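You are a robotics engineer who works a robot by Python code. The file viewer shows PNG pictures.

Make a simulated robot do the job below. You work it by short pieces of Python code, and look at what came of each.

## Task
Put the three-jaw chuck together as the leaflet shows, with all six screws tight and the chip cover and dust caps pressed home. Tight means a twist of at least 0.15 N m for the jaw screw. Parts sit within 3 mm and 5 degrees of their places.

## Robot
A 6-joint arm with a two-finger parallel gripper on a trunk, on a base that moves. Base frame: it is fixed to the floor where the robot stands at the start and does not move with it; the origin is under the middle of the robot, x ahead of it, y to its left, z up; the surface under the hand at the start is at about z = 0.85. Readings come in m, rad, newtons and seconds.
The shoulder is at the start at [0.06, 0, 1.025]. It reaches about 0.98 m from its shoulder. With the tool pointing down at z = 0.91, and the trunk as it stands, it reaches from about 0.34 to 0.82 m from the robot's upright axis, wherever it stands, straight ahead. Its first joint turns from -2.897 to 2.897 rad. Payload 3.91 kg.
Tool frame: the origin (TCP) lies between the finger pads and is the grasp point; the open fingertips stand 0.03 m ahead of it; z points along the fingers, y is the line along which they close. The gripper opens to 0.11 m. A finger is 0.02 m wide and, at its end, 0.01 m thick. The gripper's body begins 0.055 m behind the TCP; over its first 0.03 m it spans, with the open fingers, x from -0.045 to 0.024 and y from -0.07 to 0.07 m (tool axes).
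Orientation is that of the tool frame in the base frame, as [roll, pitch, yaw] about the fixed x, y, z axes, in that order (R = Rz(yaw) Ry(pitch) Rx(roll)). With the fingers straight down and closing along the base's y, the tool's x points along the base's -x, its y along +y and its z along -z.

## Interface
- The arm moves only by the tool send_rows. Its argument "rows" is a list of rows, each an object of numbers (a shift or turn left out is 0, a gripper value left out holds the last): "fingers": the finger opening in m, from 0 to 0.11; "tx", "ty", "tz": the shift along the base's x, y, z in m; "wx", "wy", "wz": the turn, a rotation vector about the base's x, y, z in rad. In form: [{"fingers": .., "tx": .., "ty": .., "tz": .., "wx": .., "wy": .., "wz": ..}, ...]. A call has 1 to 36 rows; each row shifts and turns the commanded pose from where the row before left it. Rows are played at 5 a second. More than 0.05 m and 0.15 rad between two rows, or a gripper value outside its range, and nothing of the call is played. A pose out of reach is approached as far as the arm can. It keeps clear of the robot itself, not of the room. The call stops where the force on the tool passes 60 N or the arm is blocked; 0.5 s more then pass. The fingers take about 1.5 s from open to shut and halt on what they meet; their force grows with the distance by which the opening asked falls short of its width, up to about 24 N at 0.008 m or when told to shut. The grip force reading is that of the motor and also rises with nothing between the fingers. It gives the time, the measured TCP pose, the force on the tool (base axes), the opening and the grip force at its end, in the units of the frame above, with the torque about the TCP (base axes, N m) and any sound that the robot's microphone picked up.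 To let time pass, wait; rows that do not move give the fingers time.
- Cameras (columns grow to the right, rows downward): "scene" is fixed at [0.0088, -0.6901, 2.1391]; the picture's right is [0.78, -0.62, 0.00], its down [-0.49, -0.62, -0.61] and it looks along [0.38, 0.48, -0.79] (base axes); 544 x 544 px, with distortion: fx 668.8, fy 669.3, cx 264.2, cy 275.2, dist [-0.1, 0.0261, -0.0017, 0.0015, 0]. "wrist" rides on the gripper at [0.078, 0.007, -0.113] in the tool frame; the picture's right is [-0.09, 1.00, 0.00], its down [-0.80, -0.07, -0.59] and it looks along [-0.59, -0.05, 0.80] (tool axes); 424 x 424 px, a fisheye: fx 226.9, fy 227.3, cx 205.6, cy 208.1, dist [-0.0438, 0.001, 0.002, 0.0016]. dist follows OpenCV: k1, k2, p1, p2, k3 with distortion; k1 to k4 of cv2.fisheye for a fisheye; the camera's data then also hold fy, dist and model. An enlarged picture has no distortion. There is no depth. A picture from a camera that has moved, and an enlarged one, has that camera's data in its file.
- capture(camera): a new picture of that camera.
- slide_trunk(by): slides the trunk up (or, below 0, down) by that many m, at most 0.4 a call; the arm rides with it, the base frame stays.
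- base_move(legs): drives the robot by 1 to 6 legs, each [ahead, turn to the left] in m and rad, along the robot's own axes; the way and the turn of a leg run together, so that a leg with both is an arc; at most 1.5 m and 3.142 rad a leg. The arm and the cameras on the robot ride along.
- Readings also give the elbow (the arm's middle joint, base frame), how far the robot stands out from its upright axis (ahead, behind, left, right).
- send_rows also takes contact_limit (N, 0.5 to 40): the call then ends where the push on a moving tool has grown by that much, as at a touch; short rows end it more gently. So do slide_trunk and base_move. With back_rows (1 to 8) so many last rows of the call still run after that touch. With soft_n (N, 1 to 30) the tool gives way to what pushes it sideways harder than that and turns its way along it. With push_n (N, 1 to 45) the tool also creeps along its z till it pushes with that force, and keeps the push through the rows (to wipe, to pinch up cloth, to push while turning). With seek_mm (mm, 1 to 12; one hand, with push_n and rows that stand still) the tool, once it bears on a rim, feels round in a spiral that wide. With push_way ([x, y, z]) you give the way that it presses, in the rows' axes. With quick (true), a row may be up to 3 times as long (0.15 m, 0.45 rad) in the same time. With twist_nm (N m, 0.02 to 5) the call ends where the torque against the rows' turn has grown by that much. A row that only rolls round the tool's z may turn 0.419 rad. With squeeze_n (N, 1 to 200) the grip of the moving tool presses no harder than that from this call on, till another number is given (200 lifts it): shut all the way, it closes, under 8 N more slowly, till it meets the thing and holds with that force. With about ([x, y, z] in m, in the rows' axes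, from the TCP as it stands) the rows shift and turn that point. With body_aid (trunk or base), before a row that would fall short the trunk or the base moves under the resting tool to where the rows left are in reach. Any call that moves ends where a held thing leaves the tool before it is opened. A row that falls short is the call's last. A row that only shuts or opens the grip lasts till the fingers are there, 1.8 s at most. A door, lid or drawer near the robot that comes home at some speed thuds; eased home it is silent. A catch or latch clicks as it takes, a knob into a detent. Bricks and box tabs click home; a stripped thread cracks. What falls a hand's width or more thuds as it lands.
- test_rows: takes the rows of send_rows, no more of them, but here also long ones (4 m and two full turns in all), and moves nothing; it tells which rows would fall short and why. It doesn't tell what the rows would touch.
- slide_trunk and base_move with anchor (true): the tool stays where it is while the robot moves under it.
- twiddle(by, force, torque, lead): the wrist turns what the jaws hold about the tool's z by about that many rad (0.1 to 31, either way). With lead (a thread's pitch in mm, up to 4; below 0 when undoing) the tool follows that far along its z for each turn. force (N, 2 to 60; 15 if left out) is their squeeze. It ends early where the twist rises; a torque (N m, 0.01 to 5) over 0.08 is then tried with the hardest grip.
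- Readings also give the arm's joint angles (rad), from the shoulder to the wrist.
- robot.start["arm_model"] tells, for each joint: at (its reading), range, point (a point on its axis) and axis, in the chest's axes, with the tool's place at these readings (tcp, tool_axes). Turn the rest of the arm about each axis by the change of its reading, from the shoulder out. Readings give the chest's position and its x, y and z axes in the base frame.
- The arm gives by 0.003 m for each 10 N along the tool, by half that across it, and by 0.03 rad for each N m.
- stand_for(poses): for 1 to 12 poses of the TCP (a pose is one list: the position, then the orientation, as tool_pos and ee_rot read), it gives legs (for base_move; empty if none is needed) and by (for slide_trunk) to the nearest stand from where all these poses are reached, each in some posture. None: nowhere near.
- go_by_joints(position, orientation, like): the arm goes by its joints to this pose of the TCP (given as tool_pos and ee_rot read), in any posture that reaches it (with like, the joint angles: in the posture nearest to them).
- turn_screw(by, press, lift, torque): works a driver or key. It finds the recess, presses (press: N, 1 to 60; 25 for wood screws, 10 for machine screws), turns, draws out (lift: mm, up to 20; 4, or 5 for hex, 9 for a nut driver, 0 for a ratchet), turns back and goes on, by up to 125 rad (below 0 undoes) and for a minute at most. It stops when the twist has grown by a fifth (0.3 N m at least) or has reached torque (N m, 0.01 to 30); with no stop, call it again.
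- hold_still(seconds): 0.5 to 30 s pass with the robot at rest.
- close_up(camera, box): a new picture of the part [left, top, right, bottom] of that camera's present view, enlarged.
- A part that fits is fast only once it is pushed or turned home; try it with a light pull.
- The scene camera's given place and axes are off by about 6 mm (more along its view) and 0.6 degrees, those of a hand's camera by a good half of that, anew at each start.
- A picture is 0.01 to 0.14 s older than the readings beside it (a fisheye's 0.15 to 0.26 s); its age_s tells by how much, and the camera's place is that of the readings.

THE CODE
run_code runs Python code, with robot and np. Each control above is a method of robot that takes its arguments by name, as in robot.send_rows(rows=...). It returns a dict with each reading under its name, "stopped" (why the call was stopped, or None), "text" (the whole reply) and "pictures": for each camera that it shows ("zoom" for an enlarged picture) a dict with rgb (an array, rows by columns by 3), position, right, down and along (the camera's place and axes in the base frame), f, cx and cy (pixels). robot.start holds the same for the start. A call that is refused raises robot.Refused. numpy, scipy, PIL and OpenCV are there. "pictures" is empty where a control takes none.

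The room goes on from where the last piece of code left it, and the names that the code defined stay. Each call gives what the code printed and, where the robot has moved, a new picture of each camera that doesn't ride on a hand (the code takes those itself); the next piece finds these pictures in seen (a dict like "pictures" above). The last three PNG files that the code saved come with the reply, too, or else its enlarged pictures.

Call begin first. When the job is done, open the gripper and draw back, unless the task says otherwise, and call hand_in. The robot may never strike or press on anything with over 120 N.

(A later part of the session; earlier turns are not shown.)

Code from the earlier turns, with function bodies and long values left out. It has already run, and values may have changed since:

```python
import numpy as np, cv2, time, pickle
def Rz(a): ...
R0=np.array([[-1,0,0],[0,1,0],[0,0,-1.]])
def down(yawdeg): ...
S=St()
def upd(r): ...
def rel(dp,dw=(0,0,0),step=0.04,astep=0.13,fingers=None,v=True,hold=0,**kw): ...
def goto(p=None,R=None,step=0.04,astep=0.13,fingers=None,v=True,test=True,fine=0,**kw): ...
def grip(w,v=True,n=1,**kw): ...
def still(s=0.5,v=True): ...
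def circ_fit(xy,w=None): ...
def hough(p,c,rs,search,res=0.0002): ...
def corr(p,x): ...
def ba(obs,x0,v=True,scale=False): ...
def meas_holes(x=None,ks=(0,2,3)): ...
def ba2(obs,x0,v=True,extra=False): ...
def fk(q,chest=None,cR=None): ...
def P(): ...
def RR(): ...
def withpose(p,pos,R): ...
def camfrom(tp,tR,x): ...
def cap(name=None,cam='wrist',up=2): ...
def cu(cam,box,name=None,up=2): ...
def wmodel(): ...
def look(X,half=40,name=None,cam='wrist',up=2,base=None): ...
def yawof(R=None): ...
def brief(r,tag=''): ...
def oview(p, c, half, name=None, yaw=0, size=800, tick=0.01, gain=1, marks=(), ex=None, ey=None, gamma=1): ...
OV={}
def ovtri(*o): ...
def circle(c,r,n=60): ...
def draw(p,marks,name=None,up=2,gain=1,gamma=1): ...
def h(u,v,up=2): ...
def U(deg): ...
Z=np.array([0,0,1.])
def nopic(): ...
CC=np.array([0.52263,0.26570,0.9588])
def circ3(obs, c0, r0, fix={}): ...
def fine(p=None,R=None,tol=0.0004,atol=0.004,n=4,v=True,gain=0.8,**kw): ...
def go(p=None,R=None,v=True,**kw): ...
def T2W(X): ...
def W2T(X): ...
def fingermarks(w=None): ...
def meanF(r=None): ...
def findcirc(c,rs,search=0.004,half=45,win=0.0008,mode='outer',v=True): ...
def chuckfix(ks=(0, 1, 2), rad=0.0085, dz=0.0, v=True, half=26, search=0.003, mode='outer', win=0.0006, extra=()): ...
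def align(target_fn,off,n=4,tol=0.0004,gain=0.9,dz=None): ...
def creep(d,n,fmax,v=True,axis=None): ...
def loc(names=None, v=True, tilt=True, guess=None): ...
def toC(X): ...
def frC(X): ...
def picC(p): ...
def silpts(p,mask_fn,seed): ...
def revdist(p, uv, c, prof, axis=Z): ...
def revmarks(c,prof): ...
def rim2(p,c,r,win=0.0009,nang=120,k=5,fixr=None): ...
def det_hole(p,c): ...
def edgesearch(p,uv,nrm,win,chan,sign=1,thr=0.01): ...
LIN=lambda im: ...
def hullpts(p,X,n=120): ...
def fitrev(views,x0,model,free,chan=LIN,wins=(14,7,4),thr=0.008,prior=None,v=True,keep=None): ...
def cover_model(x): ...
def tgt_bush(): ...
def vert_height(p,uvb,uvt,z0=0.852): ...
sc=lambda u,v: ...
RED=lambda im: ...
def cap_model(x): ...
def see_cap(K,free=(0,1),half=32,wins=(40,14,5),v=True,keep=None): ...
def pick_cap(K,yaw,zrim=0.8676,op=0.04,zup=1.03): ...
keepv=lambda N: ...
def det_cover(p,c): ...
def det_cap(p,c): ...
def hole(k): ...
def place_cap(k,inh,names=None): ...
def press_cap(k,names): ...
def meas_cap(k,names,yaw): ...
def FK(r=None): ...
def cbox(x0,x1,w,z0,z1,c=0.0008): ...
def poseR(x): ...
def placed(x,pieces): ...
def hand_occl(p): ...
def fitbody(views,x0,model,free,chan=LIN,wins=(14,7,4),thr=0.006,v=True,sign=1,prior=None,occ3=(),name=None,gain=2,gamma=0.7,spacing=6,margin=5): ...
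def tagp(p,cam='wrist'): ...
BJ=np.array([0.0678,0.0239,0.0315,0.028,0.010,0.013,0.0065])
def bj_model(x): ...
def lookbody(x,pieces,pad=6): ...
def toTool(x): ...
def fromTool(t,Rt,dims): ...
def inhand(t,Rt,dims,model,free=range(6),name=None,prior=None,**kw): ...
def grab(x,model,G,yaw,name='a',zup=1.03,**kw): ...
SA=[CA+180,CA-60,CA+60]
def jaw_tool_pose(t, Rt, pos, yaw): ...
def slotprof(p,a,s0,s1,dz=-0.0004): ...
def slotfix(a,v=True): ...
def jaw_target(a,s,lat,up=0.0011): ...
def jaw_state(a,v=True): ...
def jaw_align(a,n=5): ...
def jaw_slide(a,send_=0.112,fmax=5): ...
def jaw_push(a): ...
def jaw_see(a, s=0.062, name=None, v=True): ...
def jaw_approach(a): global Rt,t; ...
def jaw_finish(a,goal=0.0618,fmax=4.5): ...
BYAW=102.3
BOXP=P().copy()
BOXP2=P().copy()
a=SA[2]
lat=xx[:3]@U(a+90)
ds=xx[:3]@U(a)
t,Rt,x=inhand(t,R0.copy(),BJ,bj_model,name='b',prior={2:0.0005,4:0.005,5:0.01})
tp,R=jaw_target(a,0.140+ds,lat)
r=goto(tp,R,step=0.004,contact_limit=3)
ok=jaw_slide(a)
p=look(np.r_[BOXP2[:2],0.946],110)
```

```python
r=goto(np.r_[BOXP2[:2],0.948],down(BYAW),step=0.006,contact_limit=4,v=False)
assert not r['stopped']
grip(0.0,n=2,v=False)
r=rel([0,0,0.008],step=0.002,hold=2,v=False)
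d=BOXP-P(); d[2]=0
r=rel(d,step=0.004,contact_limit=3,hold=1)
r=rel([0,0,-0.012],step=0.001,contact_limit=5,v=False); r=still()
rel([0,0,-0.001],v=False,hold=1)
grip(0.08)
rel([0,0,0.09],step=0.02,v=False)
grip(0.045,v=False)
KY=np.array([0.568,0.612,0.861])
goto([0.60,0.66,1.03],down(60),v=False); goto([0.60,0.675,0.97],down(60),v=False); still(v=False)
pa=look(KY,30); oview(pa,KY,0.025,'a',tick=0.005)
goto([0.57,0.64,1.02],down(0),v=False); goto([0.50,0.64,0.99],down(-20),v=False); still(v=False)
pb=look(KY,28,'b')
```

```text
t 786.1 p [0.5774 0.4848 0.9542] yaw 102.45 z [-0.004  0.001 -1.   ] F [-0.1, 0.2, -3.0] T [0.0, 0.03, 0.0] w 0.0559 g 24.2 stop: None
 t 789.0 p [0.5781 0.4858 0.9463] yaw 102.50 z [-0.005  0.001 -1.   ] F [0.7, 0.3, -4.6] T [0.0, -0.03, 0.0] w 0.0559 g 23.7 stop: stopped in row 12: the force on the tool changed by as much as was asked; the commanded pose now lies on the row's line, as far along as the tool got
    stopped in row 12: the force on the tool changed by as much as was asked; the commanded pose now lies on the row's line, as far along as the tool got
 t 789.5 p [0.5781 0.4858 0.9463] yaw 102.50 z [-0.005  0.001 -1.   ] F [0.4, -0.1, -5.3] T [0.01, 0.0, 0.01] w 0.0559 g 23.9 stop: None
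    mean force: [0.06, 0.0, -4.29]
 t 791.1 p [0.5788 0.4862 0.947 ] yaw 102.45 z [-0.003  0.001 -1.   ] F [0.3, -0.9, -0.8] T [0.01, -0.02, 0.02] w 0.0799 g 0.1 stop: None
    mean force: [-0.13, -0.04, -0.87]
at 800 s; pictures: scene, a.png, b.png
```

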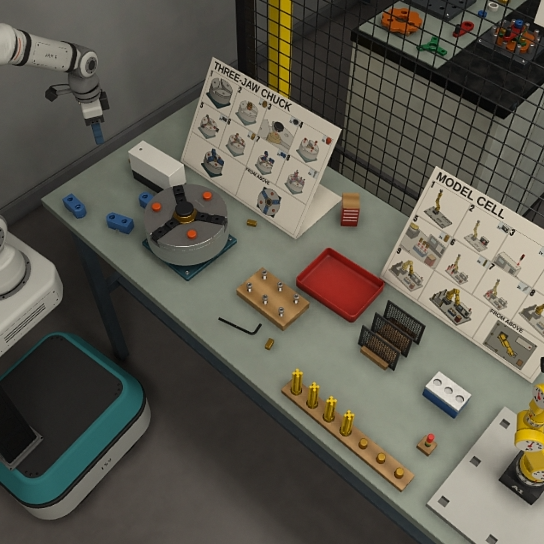

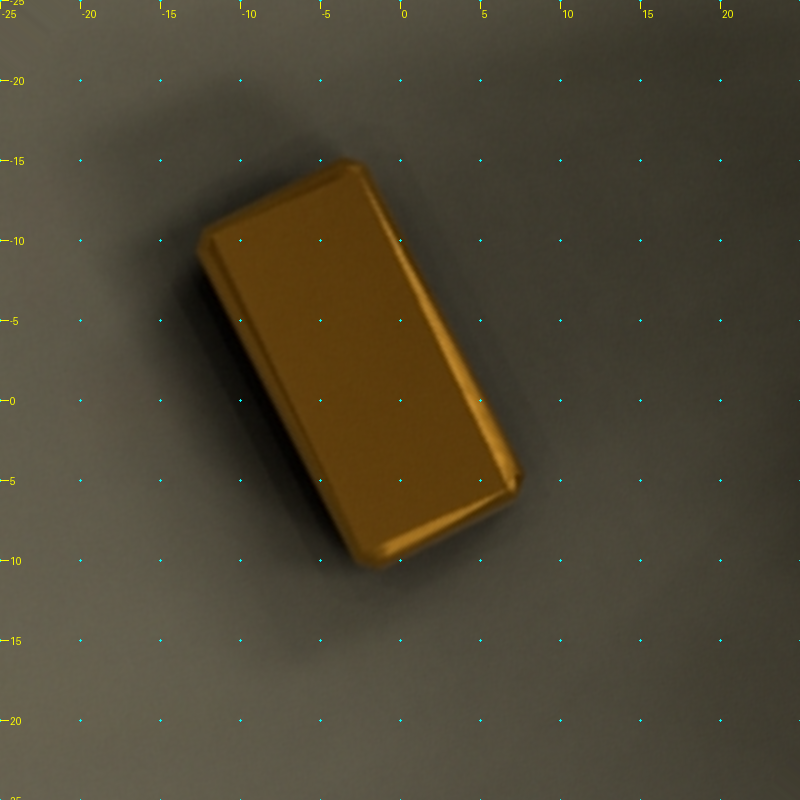

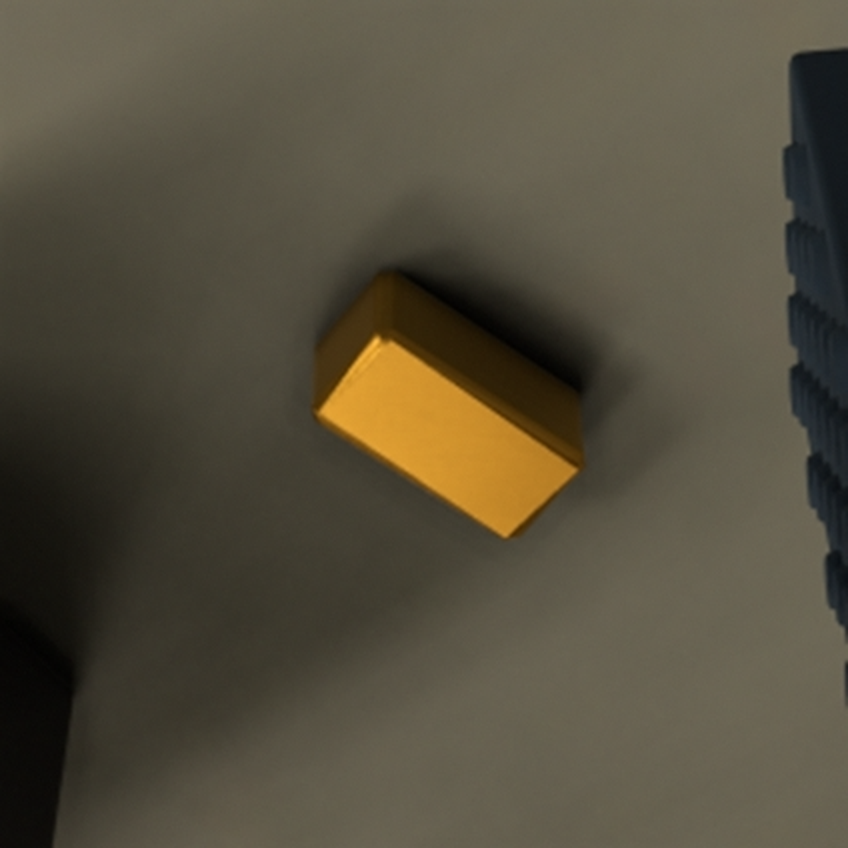

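```python
lib=r'''
GOLD=lambda im: -(im[...,0]-im[...,2])/(np.maximum(im[...,0]+im[...,2],0)+15)
def key_model(x): return [cbox(-x[6]/2,x[6]/2,x[7],0,x[8],0.001)]
'''
open('lib9.py','w').write(lib); exec(lib)
c=OV['a']['to'](360,365); 
xk=np.r_[c[:2],0.8495,np.radians(26),0,0,0.024,0.012,0.012]
xk=fitbody([pa,pb],xk,key_model,[0,1,2,3],chan=GOLD,name='m',wins=(20,10,5))
for p in(pa,pb): fitbody([p],xk,key_model,[0,1,3,6,7,8],chan=GOLD,prior={8:0.002})
xk=fitbody([pa,pb],xk,key_model,[0,1,2,3,6,7,8],chan=GOLD,name='m',gain=1.2)
```

```text
fit [0.5699 0.6145 0.8518] ypr [27.25  0.    0.  ] [24. 12. 12.] med res mm 0.092 n 116
fit [0.5703 0.6147 0.8518] ypr [27.41  0.    0.  ] [23.2  12.12 11.8 ] med res mm 0.042 n 65
fit [0.5688 0.6138 0.8518] ypr [26.83  0.    0.  ] [23.52 11.68 12.07] med res mm 0.043 n 65
fit [0.5703 0.6146 0.8525] ypr [27.29  0.    0.  ] [23.24 12.12 11.07] med res mm 0.048 n 105
at 800 s; pictures: m.png
```

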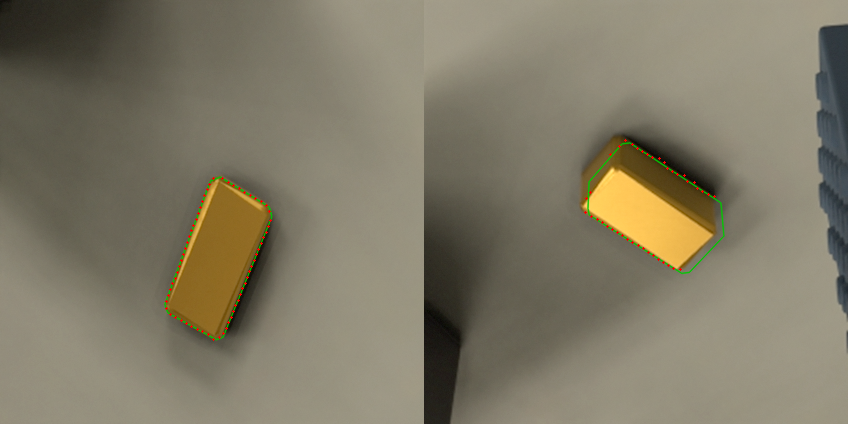

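```python
KD=np.array([0.0235,0.012,0.012])
lib=r'''
def touchz(dmax=0.012,lim=2.0):
    F0=meanF(still(v=False))[2]
    r=rel([0,0,-dmax],step=0.001,contact_limit=lim,v=False)
    F=meanF(still(v=False))[2]-F0
    return P()[2]+max(F,0)*0.0001,F,bool(r['stopped'])
def pick_key(xk,yaw,zup=1.04,check=True):
    R=down(yaw); grip(0.038,v=False)
    G=np.r_[xk[:2],0.851+0.03]
    goto(np.r_[G[:2],1.0],R,v=False)
    r=goto(G+Z*0.03,R,step=0.006,contact_limit=3,v=False); assert not r['stopped']
    still(v=False)
    if check:
        p=lookbody(xk,key_model(xk)); x=fitbody([p],xk,key_model,[0,1,3],chan=GOLD,name='a',gain=1.2,wins=(30,14,7,4))
        if np.linalg.norm(x[:2]-xk[:2])>0.004 or S.fitres>0.2 or S.fitn<25: raise RuntimeError('not where expected')
        G[:2]=x[:2]
    r=goto(G+Z*0.005,R,step=0.004,contact_limit=3,v=False); assert not r['stopped']
    fine(G+Z*0.005,R,n=2)
    zt,F,st=touchz(); print('table at %.4f F %.1f'%(zt-0.03,F),st); assert st
    rel([0,0,0.003],v=False,hold=1); fine(np.r_[G[:2],zt+0.0052],R,n=3)
    grip(0.0,n=2)
    zin=P()[2]-zt+0.03
    rel([0,0,0.012],step=0.003,v=False)
    goto(np.r_[P()[:2],zup],R,step=0.02,v=False); still(v=False)
    t,Rt,x=inhand(np.array([0,0,zin]),R0@Rz(np.pi/2),KD,key_model,free=[0,1,3],chan=GOLD,name='b',gain=1.2,prior={1:0.01,0:0.01},wins=(25,12,6,4))
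    return t,Rt
'''
open('lib9.py','a').write(lib); exec(lib)
xk=np.r_[0.5703,0.6146,0.851,np.radians(27.3),0,0,KD]
goto([0.55,0.64,1.03],down(60),v=False)
t,Rt=pick_key(xk,117.3)
```

```text
fit [0.5712 0.6133 0.851 ] ypr [27.11  0.    0.  ] [23.5 12.  12. ] med res mm 0.107 n 105
fine 1 p [0.5707 0.6137 0.8864] err mm [-0.53  0.42  0.45] mrad [-0.8 -1.6  1.6]
 t 816.0 p [0.5707 0.6137 0.8781] yaw 117.40 z [-0.    -0.001 -1.   ] F [-0.2, -0.8, 1.2] T [-0.04, 0.01, 0.01] w 0.0378 g 0.1 stop: stopped in row 8: the force on the tool changed by as much as was asked; the commanded pose now lies on the row's line, as far along as the tool got
    stopped in row 8: the force on the tool changed by as much as was asked; the commanded pose now lies on the row's line, as far along as the tool got
table at 0.8486 F 0.7 True
fine 2 p [0.571  0.6148 0.8842] err mm [-0.24  1.45  0.44] mrad [-0.8 -1.6  2.7]
 t 820.1 p [0.5703 0.6136 0.8834] yaw 117.34 z [ 0.001 -0.001 -1.   ] F [0.3, 0.2, -0.4] T [0.05, 0.02, 0.01] w 0.0229 g 23.9 stop: None
    mean force: [0.06, -0.01, -0.19]
fit [0.5693 0.6148 1.0033] ypr [-152.45   -0.58   -0.21] [23.5 12.  12. ] med res mm 0.074 n 68
  in hand mm [ 0.21  0.13 34.85] rel ypr [90.19 -0.    0.  ]
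at 824 s; pictures: scene, a.png, b.png
```

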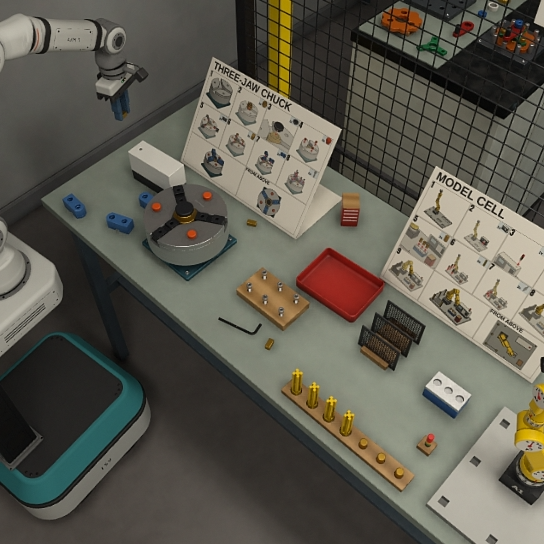

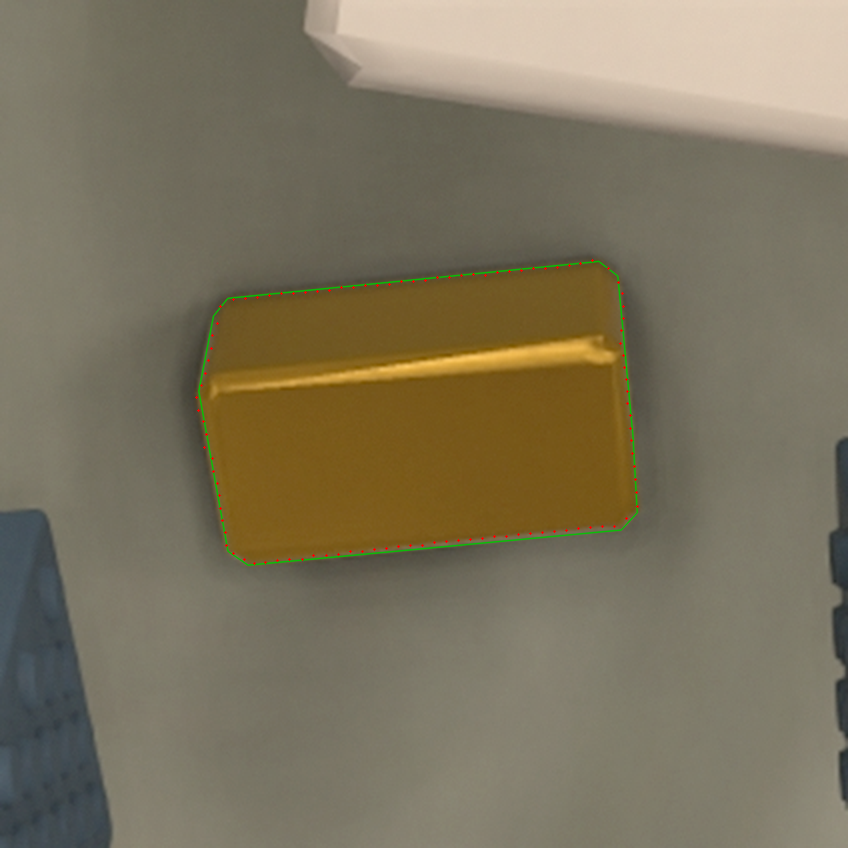

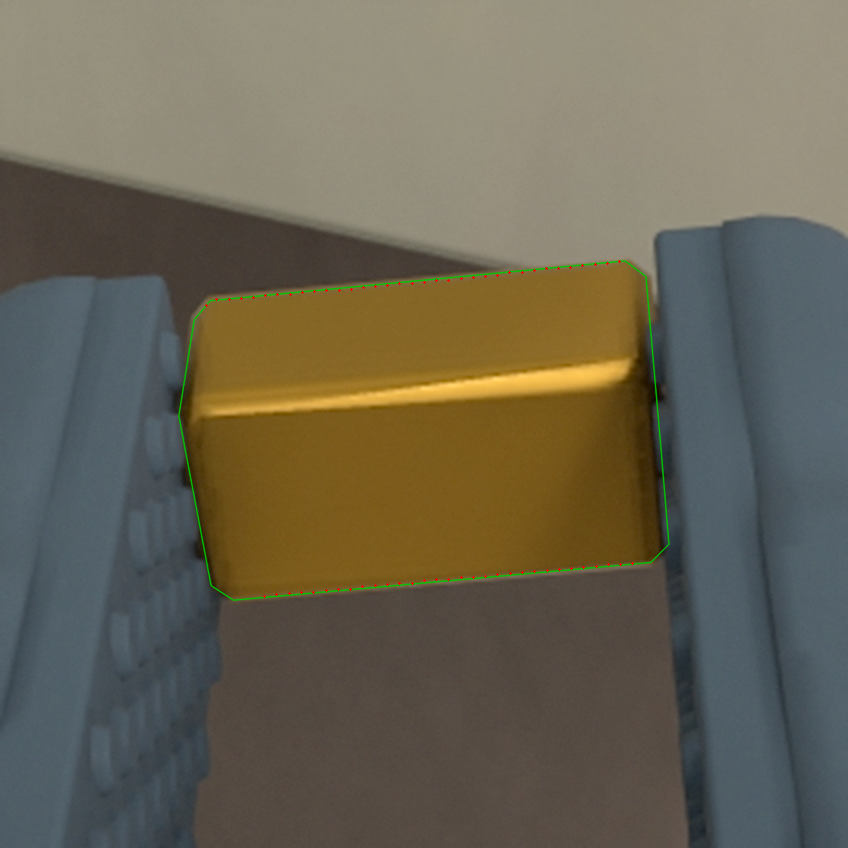

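```python
lib=r'''
JS={}
def jaw_meas(a,name=None,zz=0.085):
    goto(CC+U(a)*0.115+Z*zz,down(a),v=False); still(v=False); loc(); assert S.nobs>=2
    o=jaw_see(a); c=CC+U(a)*o[:,0].mean()+U(a+90)*o[:,1].mean()+Z*0.003
    ang=a+np.degrees((o[1,1]-o[0,1])/0.036)
    if name:
        p=picC(look(frC(c),50)); oview(p,c,0.04,name,yaw=a+180,gain=2,gamma=0.7,tick=0.005)
    return c,ang
def place_key(a,c,t,Rt):
    R=down(a); off=t.copy()
    tgt=c-Z*0.0065
    goto(tgt+Z*(t[2]+0.025),R,v=False); still(v=False)
    def tg():
        loc(); return frC(c)
    d=tg()-T2W(off)+Z*0.003
    rel(d,step=0.004,contact_limit=3,hold=2,v=False)
    d,gap=align(tg,off,tol=0.0005,n=4)
    z0=P()[2]; print('enters at %.4f seats at %.4f'%(z0-gap,z0-gap-0.0065),'yaw',yawof()-a)
    r=creep([0,0,-0.0012],14,2.5)
    loc(); k=toC(T2W(off))-c; print('key rel jaw top: s %.2f lat %.2f z %.2f'%(k@U(a)*1000,k@U(a+90)*1000,k[2]*1000))
    look(T2W([0,0,0.03]),45,'b')
    return k[2]
'''
open('lib9.py','a').write(lib); exec(lib)
a=SA[2]
goto([0.58,0.48,1.06],down(80),v=False)
c,ang=jaw_meas(a,'a'); print(c,ang)
kz=place_key(a,c,t,Rt)
```

```text
loc d [-0.73 -0.39 -0.19] rot [-0.   0.   0.6] res 0.00 [('c0', 10.5, 1.0), ('c1', 10.5, 1.0)]
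  jaw holes (s,lat,r,score) [[44.46, 0.19, 4.7, 0.87], [79.52, 0.12, 3.8, 0.83]]
[0.5463 0.323  0.9618] 67.29124319787896
  loc d [-0.66 -0.52  0.09] rot [ 0.  -0.   0.1] res 0.00 [('c0', 10.5, 1.0), ('c1', 10.5, 1.0)]
  loc d [-0.39 -0.16  0.11] rot [-0.  -0.   1.6] res 0.00 [('c0', 10.5, 1.0), ('c1', 10.5, 1.0)]
  align d mm [-0.22 -1.79  0.  ] gap 3.3
  loc d [-0.68 -0.15  0.3 ] rot [-0. -0.  2.] res 0.01 [('c0', 10.5, 1.0), ('c1', 10.5, 1.0)]
  align d mm [0.04 0.54 0.  ] gap 2.6
  loc d [-0.25  0.1   0.2 ] rot [ 0.  -0.   0.8] res 0.00 [('c0', 10.5, 1.0), ('c1', 10.5, 1.0)]
  align d mm [-0.61 -0.36  0.  ] gap 2.4
  loc d [-0.28  0.12  0.18] rot [ 0.  -0.   0.7] res 0.00 [('c0', 10.5, 1.0), ('c1', 10.5, 1.0)]
  align d mm [-0.64 -0.34  0.  ] gap 2.5
enters at 0.9968 seats at 0.9903 yaw -0.2836113017530124
   p [0.5467 0.3235 0.9993] F [-0.18  0.07 -0.38] w 0.0229 []
   p [0.5465 0.3221 0.9987] F [-0.09 -0.12 -0.24] w 0.0229 []
   p [0.5469 0.3219 0.9969] F [-0.03 -0.15  0.18] w 0.0229 []
   p [0.5466 0.322  0.9953] F [ 0.14  0.12 -0.29] w 0.0229 []
   p [0.5476 0.3222 0.9943] F [0.17 0.2  0.28] w 0.0229 []
   p [0.5467 0.323  0.9928] F [ 0.09 -0.27 -0.38] w 0.0229 []
   p [0.547  0.323  0.9919] F [-0.91  0.12  0.76] w 0.0229 []
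   p [0.5467 0.3234 0.992 ] F [-2.39  1.67  2.96] w 0.0229 []
  loc d [-0.18  0.48  0.19] rot [-0. -0.  2.] res 0.00 [('c0', 10.5, 1.0), ('c1', 10.5, 1.0)]
key rel jaw top: s 0.15 lat -0.65 z -4.89
at 839 s; pictures: scene, a.png, b.png
```

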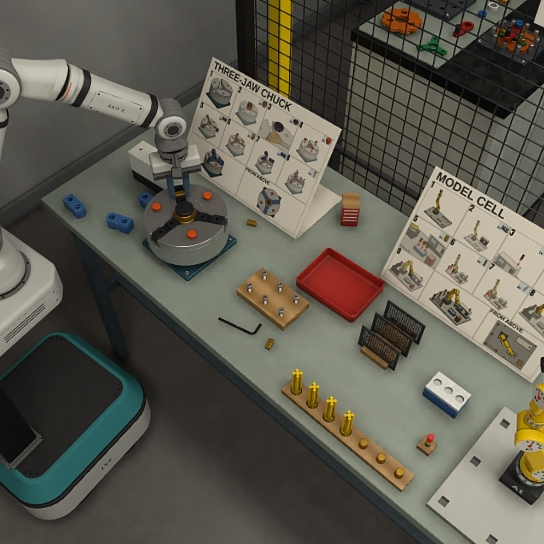

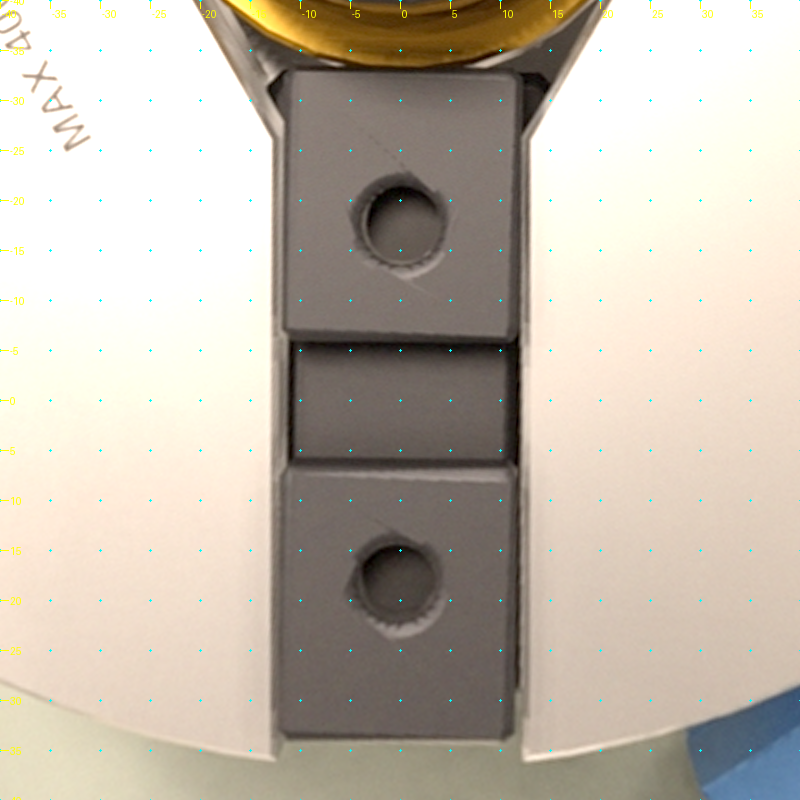

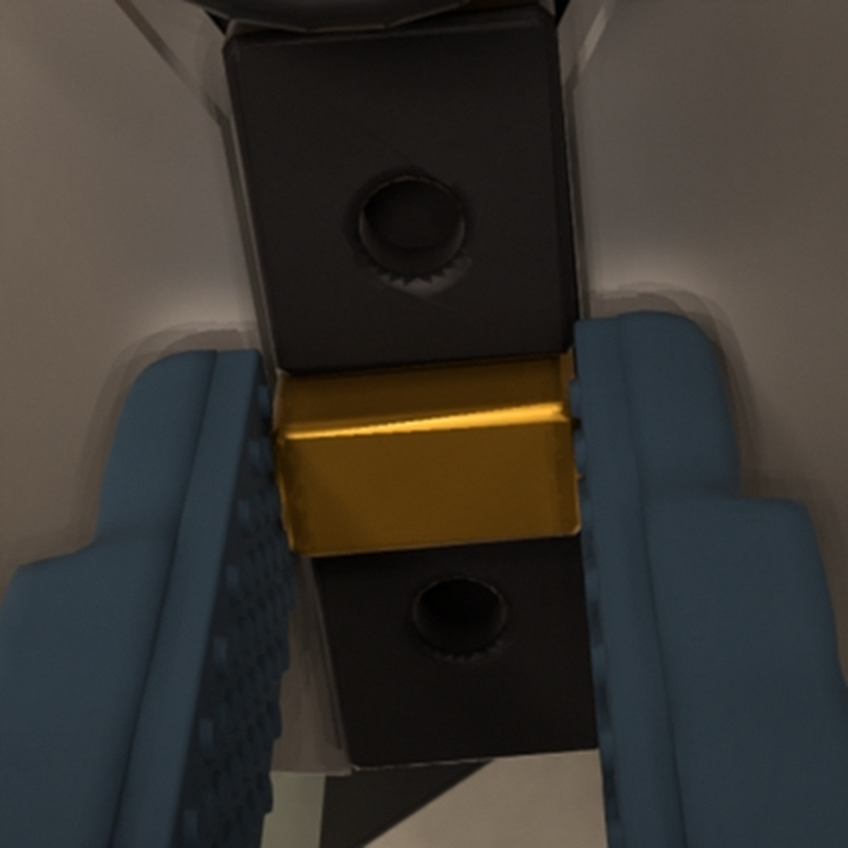

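```python
lib=r'''
def key_release(a,c):
    rel([0,0,0.0012],v=False,hold=1)
    grip(0.034)
    rel([0,0,0.02],step=0.01,v=False)
    views=[]
    for s,zz in[(0.05,0.05),(0.12,0.085)]:
        goto(CC+U(a)*s+Z*zz,down(a),v=False); still(v=False); loc(v=False); views.append(picC(look(frC(c),32)))
    x=np.r_[c-Z*0.0065,np.radians(a+90),0,0,KD]
    occ=placed(np.r_[c-Z*0.028,np.radians(a),0,0],[cbox(-0.034,-0.0065,0.024,0.0275,0.028,0.0002)])
    x=fitbody(views,x,key_model,[0,1,2,3],chan=GOLD,name='m',gain=1.2,occ3=occ,margin=3)
    k=x[:3]-c; print('key rel jaw top: s %.2f lat %.2f z %.2f'%(k@U(a)*1000,k@U(a+90)*1000,k[2]*1000))
'''
open('lib9.py','a').write(lib); exec(lib)
key_release(a,c)
```

```text
t 840.7 p [0.5476 0.3223 0.9922] yaw 67.13 z [ 0.011 -0.001 -1.   ] F [-0.7, -0.2, 0.8] T [0.03, -0.01, 0.0] w 0.0338 g 0.1 stop: None
    mean force: [-0.94, 0.61, 0.58]
fit [0.547  0.3231 0.9549] ypr [156.94   0.     0.  ] [23.5 12.  12. ] med res mm 0.073 n 114
key rel jaw top: s 0.40 lat -0.54 z -6.95
at 844 s; pictures: scene, m.png
```

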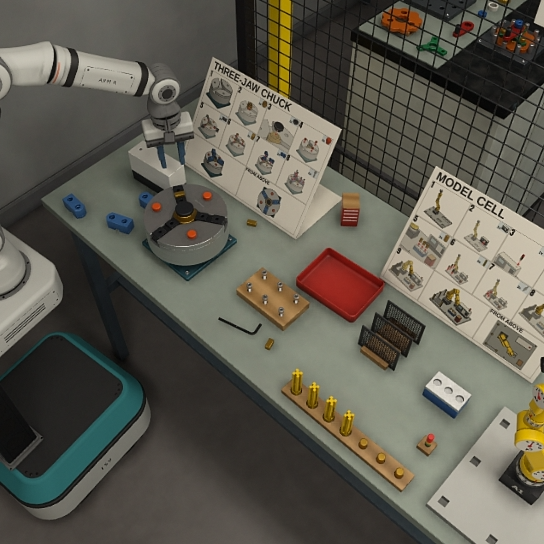

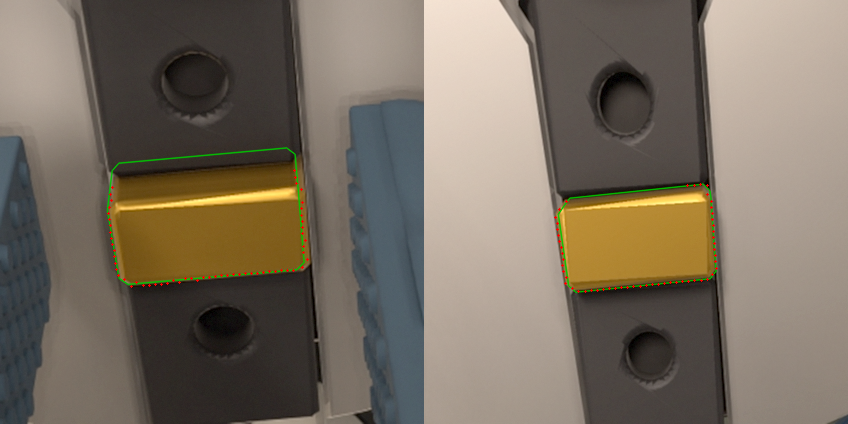

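```python
goto([0.55,0.40,1.12],down(50),v=False)
goto([0.446,0.562,1.2],down(14),v=False)
r=upd(robot.base_move(legs=[[-0.04,0],[0,1.32],[-0.42,0],[0,-1.5708]])); brief(r); print(r['robot x, y, heading'],r['chest position'])
def rechest():
    S.chest=np.array(S.last['chest position'],float); S.chest[2]=1.0239
    ds=[]
    for o,yaw in[((0.02,0,0.09),7),((0.0,0.02,0.09),60)]:
        goto(CC+o,down(yaw),v=False); still(v=False); S.dch=np.zeros(3); xx=loc(); S.dch=xx[:3].copy(); ds.append(loc()[:3])
    S.chest-=np.mean(ds,0); S.dch=np.zeros(3); print(S.chest)
goto([0.48,0.2,1.15],down(7),v=False)
rechest()
K1=np.array([0.685,0.215,0.861])
goto([0.66,0.2,1.05],down(30),v=False); goto([0.685,0.24,1.02],down(80),v=False); still(v=False)
pa=look(K1,30); oview(pa,K1,0.025,'a',tick=0.005); cap('b')
```

```text
chest reset [0.0056 0.0474 1.0248]
 t 858.0 p [0.4237 0.0691 1.2017] yaw 3.00 z [ 0.002  0.005 -1.   ] F [0.9, -0.2, 0.3] T [0.0, -0.02, 0.04] w 0.0338 g 0.0 stop: None
[0.0049, 0.0472, 0.06] [0.0054, 0.0473, 1.0248]
  loc d [1.02 0.23 0.5 ] rot [ 0.  -0.1  1.6] res 0.01 [('c0', 10.5, 1.0), ('c2', 10.5, 1.0), ('c1', 10.5, 1.0)]
  loc d [1.01 0.24 0.59] rot [ 0.  -0.   1.3] res 0.01 [('c0', 10.5, 1.0), ('c2', 10.5, 1.0), ('c1', 10.5, 1.0)]
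  loc d [1.27 0.04 0.4 ] rot [-0.  -0.1 -1.1] res 0.01 [('c0', 10.5, 1.0), ('c2', 10.5, 1.0), ('c1', 10.5, 1.0)]
  loc d [1.27 0.04 0.45] rot [-0.  -0.1 -1.2] res 0.01 [('c0', 10.5, 1.0), ('c2', 10.5, 1.0), ('c1', 10.5, 1.0)]
[0.0043 0.0471 1.0234]
at 867 s; pictures: scene, a.png, b.png
```

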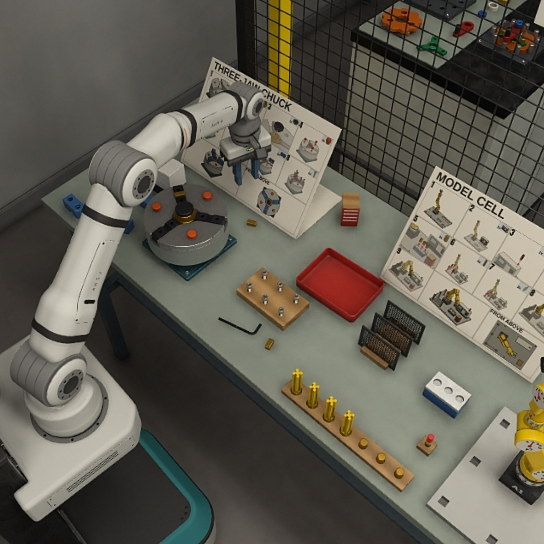

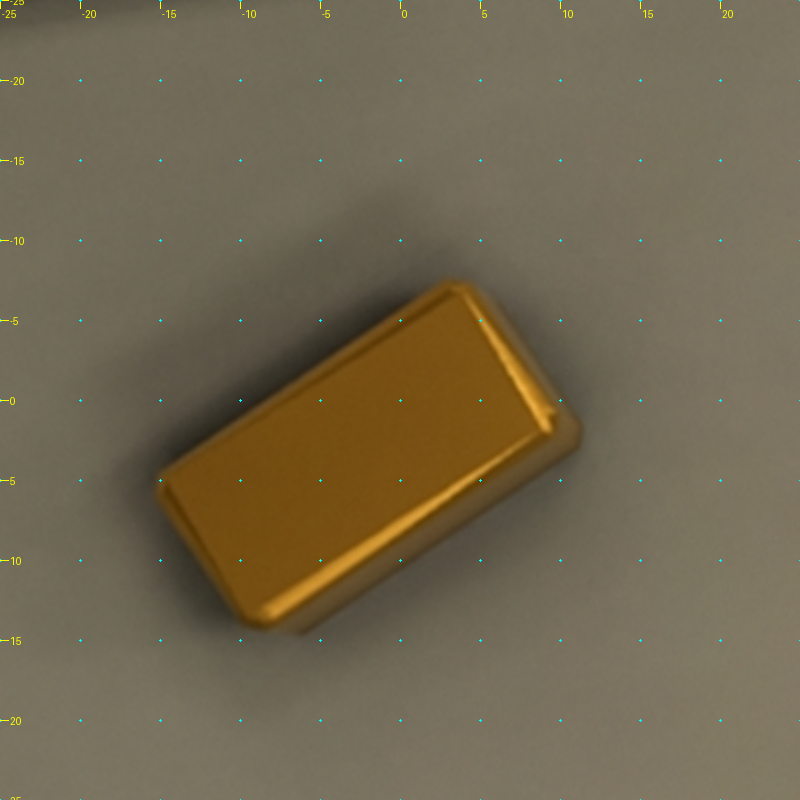

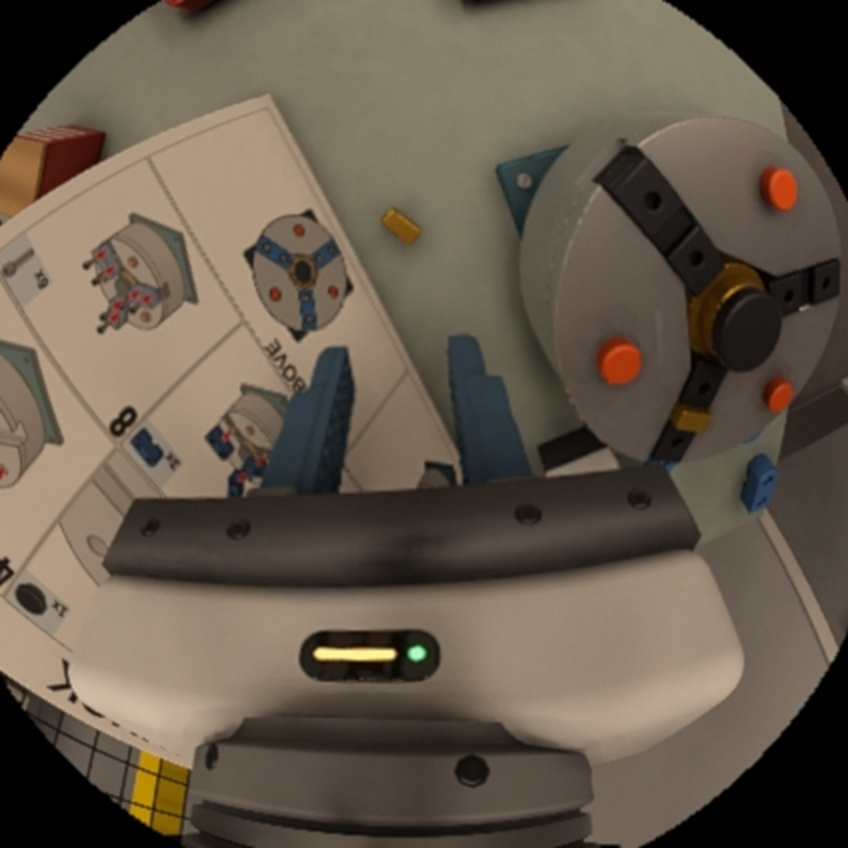

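```python
c=OV['a']['to'](357,455)
xk=np.r_[c[:2],0.8495,np.radians(-57),0,0,KD]; xk=fitbody([pa],xk,key_model,[0,1,3],chan=GOLD)
grip(0.042,v=False)
R=down(7); G=np.r_[xk[:2],0.8495+0.03+0.003]
goto(np.r_[G[:2],1.02],R,v=False)
r=goto(G+Z*0.03,R,step=0.006,contact_limit=3,v=False); assert not r['stopped']
still(v=False)
p=lookbody(xk,key_model(xk)); x=fitbody([p],xk,key_model,[0,1,3],chan=GOLD,name='a',gain=1.2,wins=(30,14,7,4))
assert np.linalg.norm(x[:2]-xk[:2])<0.004 and S.fitres<0.2 and S.fitn>25
G[:2]=x[:2]
r=goto(G,R,step=0.004,contact_limit=3,v=False); assert not r['stopped']
grip(0.0,n=2,squeeze_n=12)
rel([0,0,0.008],step=0.003,v=False)
r=goto([0.665,0.14,G[2]+0.008],R,step=0.008,contact_limit=3)
look(T2W([0,0,0.028]),40,'b')
```

```text
fit [0.6816 0.2179 0.8495] ypr [-55.58   0.     0.  ] [23.5 12.  12. ] med res mm 0.133 n 58
fit [0.6818 0.2178 0.8495] ypr [-55.65   0.     0.  ] [23.5 12.  12. ] med res mm 0.107 n 101
 t 878.6 p [0.682  0.2189 0.8817] yaw 7.15 z [-0.001 -0.    -1.   ] F [-1.4, 0.7, 1.3] T [0.0, -0.01, -0.01] w 0.0251 g 11.3 stop: None
    mean force: [-0.06, -0.11, 0.55]
 t 883.2 p [0.6644 0.1408 0.8889] yaw 7.09 z [-0.001  0.002 -1.   ] F [0.9, 0.4, 0.0] T [0.0, 0.03, 0.03] w 0.025 g 11.3 stop: None
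at 883 s; pictures: scene, a.png, b.png
```

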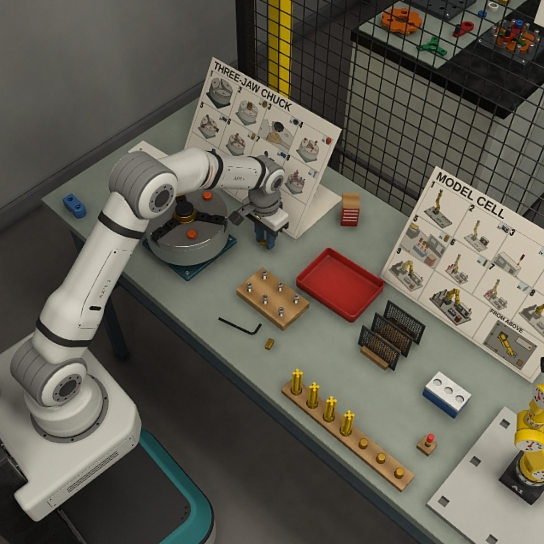

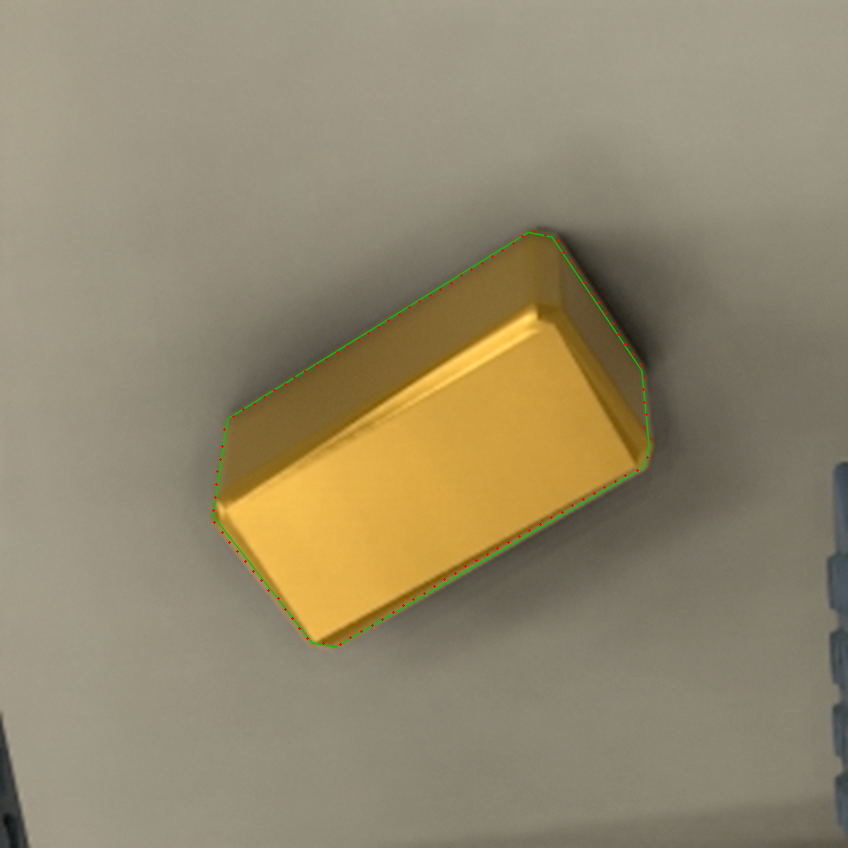

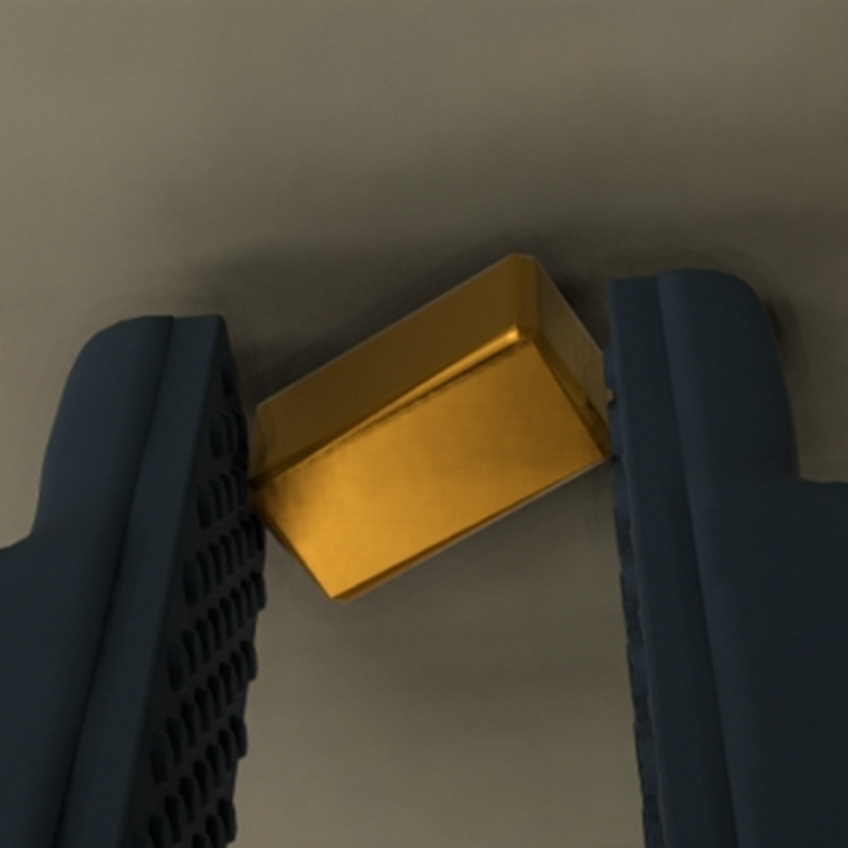

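```python
r=goto([0.665,0.13,P()[2]],down(-25),astep=0.06,contact_limit=3,v=False); assert not r['stopped']
zt,F,st=touchz(0.012); print(zt,F,st)
yk=-55.6+yawof()-7.1; xk=np.r_[P()[:2],0.8495,np.radians(yk),0,0,KD]
grip(0.04,squeeze_n=200,v=False)
rel([0,0,0.03],step=0.01,v=False); still(v=False)
p=lookbody(xk,key_model(xk)); xk=fitbody([p],xk,key_model,[0,1,3],chan=GOLD,name='a',gain=1.2,wins=(30,14,7,4))
s=open('lib9.py').read().replace("zt+0.0052","zt+0.0058"); open('lib9.py','w').write(s); exec(s)
t,Rt=pick_key(xk,np.degrees(xk[3])+90)
a=SA[1]
c,ang=jaw_meas(a,'a'); print(c,ang)
kz=place_key(a,c,t,Rt)
```

```text
t 888.5 p [0.6664 0.1293 0.8829] yaw -25.27 z [-0.002 -0.    -1.   ] F [-1.6, -0.2, 1.0] T [-0.03, 0.01, -0.01] w 0.025 g 11.7 stop: stopped in row 9: the force on the tool changed by as much as was asked; the commanded pose now lies on the row's line, as far along as the tool got
    stopped in row 9: the force on the tool changed by as much as was asked; the commanded pose now lies on the row's line, as far along as the tool got
0.8830099076171803 1.1199999999999999 True
fit [0.6656 0.1303 0.8495] ypr [-87.8   0.    0. ] [23.5 12.  12. ] med res mm 0.092 n 101
fit [0.666  0.13   0.8495] ypr [-87.89   0.     0.  ] [23.5 12.  12. ] med res mm 0.084 n 102
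fine 1 p [0.6669 0.1286 0.8871] err mm [ 0.89 -1.31  1.08] mrad [ 2.7 -2.  -1.3]
 t 903.9 p [0.667  0.1297 0.8792] yaw 2.04 z [ 0.002  0.002 -1.   ] F [-0.2, 0.2, 1.8] T [0.0, 0.04, 0.02] w 0.0378 g 0.0 stop: stopped in row 10: the force on the tool changed by as much as was asked; the commanded pose now lies on the row's line, as far along as the tool got
    stopped in row 10: the force on the tool changed by as much as was asked; the commanded pose now lies on the row's line, as far along as the tool got
table at 0.8493 F 0.8 True
fine 2 p [0.667  0.1304 0.8861] err mm [1.03 0.43 1.09] mrad [-1.9  2.5  5.9]
 t 908.0 p [0.6667 0.129  0.8856] yaw 2.42 z [-0.002 -0.002 -1.   ] F [-0.6, 0.0, 0.2] T [-0.02, 0.0, -0.02] w 0.023 g 24.0 stop: None
    mean force: [-0.18, 0.15, 0.12]
fit [0.6644 0.129  1.0051] ypr [91.5   0.11  0.08] [23.5 12.  12. ] med res mm 0.053 n 69
  in hand mm [ 1.73  0.21 36.34] rel ypr [89.63 -0.    0.  ]
  loc d [-0.16  0.16 -0.14] rot [0.  0.  1.1] res 0.00 [('c0', 10.5, 1.0), ('c2', 10.5, 1.0)]
  jaw holes (s,lat,r,score) [[42.19, 0.76, 3.8, 0.88], [78.18, 0.26, 3.9, 0.9]]
[0.5596 0.2182 0.9618] -53.395731777231816
  loc d [0.33 0.84 0.26] rot [-0.   0.   2.1] res 0.01 [('c0', 10.5, 1.0), ('c2', 10.5, 1.0)]
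  loc d [-0.38 -0.02  0.62] rot [-0.   0.   0.9] res 0.01 [('c0', 10.5, 1.0), ('c2', 10.5, 1.0)]
  align d mm [-0.51  0.07  0.  ] gap 1.9
  loc d [0.15 0.35 0.32] rot [-0.   0.   1.5] res 0.00 [('c0', 10.5, 1.0), ('c2', 10.5, 1.0)]
  align d mm [ 0.21 -0.66  0.  ] gap 1.8
  loc d [0.04 0.23 0.46] rot [-0.   0.   0.4] res 0.00 [('c0', 10.5, 1.0), ('c2', 10.5, 1.0)]
  align d mm [-0.9  -0.05  0.  ] gap 2.7
  loc d [-0.2   0.81  0.29] rot [-0.   0.   2.8] res 0.01 [('c0', 10.5, 1.0), ('c2', 10.5, 1.0)]
  align d mm [0.61 0.08 0.  ] gap 2.2
enters at 0.9984 seats at 0.9919 yaw -0.11937994433360899
   p [0.5604 0.2177 0.9996] F [-0.2   0.01 -0.07] w 0.023 []
   p [0.5603 0.2176 0.9979] F [-0.41 -0.17 -0.26] w 0.023 []
   p [0.5599 0.2175 0.9967] F [-0.24  0.38 -0.23] w 0.023 []
   p [0.56   0.2175 0.9954] F [-0.22  0.15 -0.34] w 0.023 []
   p [0.5597 0.2174 0.9947] F [-0.54  0.28 -0.23] w 0.023 []
   p [0.5601 0.2175 0.9937] F [ 0.12  0.06 -0.31] w 0.023 []
   p [0.5602 0.2164 0.9931] F [-0.24  0.62  1.01] w 0.023 []
   p [0.5595 0.2174 0.9922] F [ 0.38 -0.35  4.71] w 0.023 []
  loc d [-0.45  1.03 -0.27] rot [-0.   0.   2.4] res 0.01 [('c0', 10.5, 1.0), ('c2', 10.5, 1.0)]
key rel jaw top: s -0.09 lat -0.66 z -5.67
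at 927 s; pictures: scene, a.png, b.png
```

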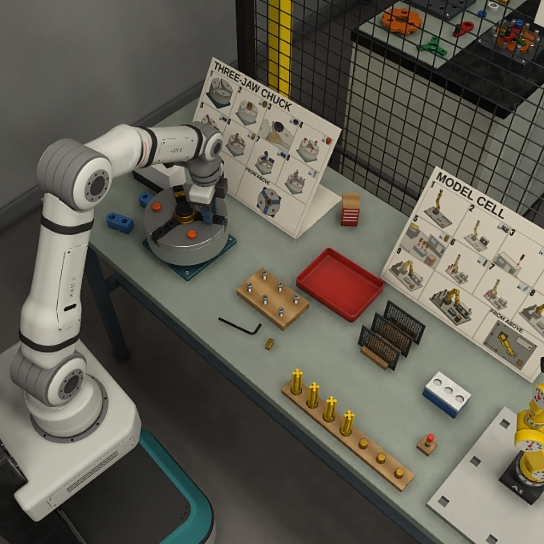

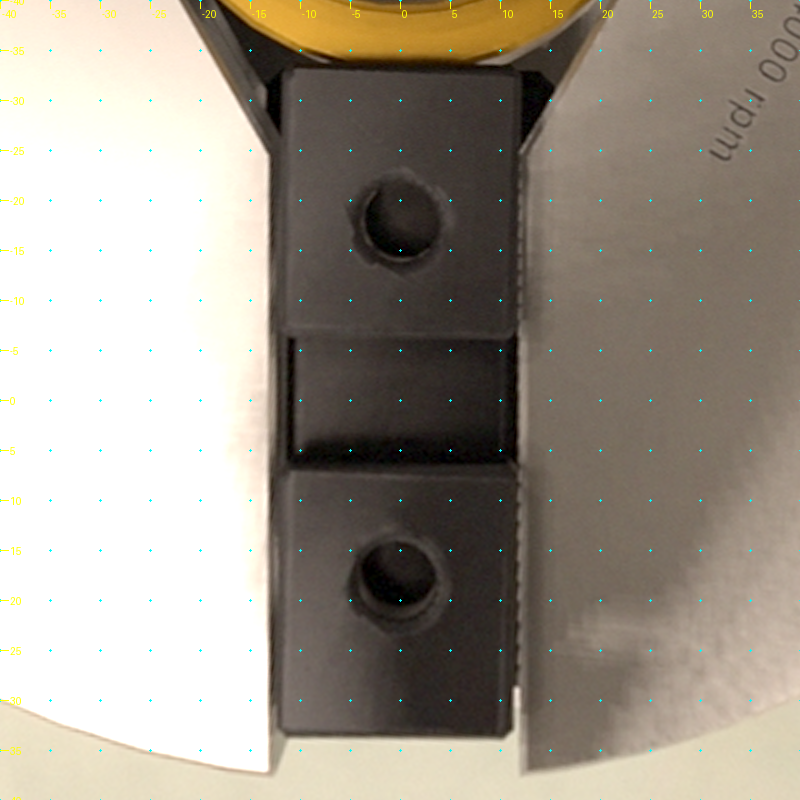

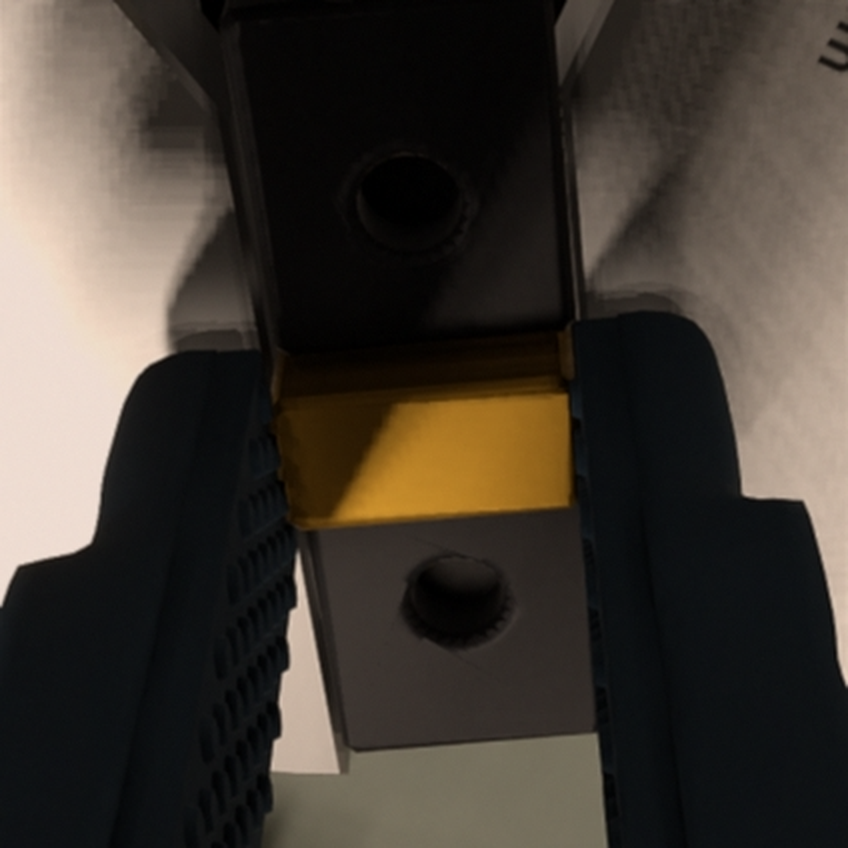

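```python
lib=r'''
def jaw_pull(a,goal=0.0622):
    rel([0,0,0.0018],v=False,hold=2)
    for i in range(10):
        loc(v=False); o=jaw_see(a,s=0.061); s=o[0,0]+0.0178
        if s>goal-0.0004: break
        r=rel(U(a)*np.clip((goal-s)*0.5,0.0004,0.001),v=False,hold=3); print('   F',meanF(r))
    return CC+U(a)*s+U(a+90)*o[:,1].mean()+Z*0.003
'''
open('lib9.py','a').write(lib); exec(lib)
c=jaw_pull(a)
key_release(a,c)
jaw_see(a)
K2=np.array([0.497,-0.087,0.861])
goto([0.56,0.05,1.06],down(0),v=False); goto([0.56,-0.085,1.01],down(0),v=False); still(v=False)
pa=look(K2,30); oview(pa,K2,0.025,'a',tick=0.005); cap('b')
```

```text
jaw holes (s,lat,r,score) [[41.73, 0.47, 3.8, 0.82], [78.04, 0.23, 4.7, 0.82]]
   F [-1.13  0.66 -0.47]
  jaw holes (s,lat,r,score) [[42.29, 0.55, 3.8, 0.82], [78.48, 0.15, 4.7, 0.83]]
   F [-0.89  0.52  0.  ]
  jaw holes (s,lat,r,score) [[43.15, 0.52, 3.8, 0.82], [79.34, 0.12, 4.7, 0.83]]
   F [-0.71  0.74 -0.07]
  jaw holes (s,lat,r,score) [[43.13, 0.66, 3.8, 0.82], [79.34, 0.12, 4.7, 0.82]]
   F [-0.38  0.56 -0.65]
  jaw holes (s,lat,r,score) [[44.23, 0.45, 3.8, 0.82], [80.44, -0.1, 4.7, 0.84]]
 t 932.2 p [0.5625 0.2147 0.9937] yaw -52.75 z [ 0.002  0.003 -1.   ] F [-0.1, -0.7, -0.4] T [0.0, 0.02, 0.02] w 0.0341 g 0.0 stop: None
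    mean force: [-0.21, 0.28, 0.1]
fit [0.5615 0.2152 0.9558] ypr [36.78  0.    0.  ] [23.5 12.  12. ] med res mm 0.124 n 134
key rel jaw top: s 1.68 lat 0.00 z -5.96
  jaw holes (s,lat,r,score) [[45.55, 0.7, 3.8, 0.8], [81.42, 0.04, 3.9, 0.89]]
at 939 s; pictures: scene, m.png, a.png, b.png
```

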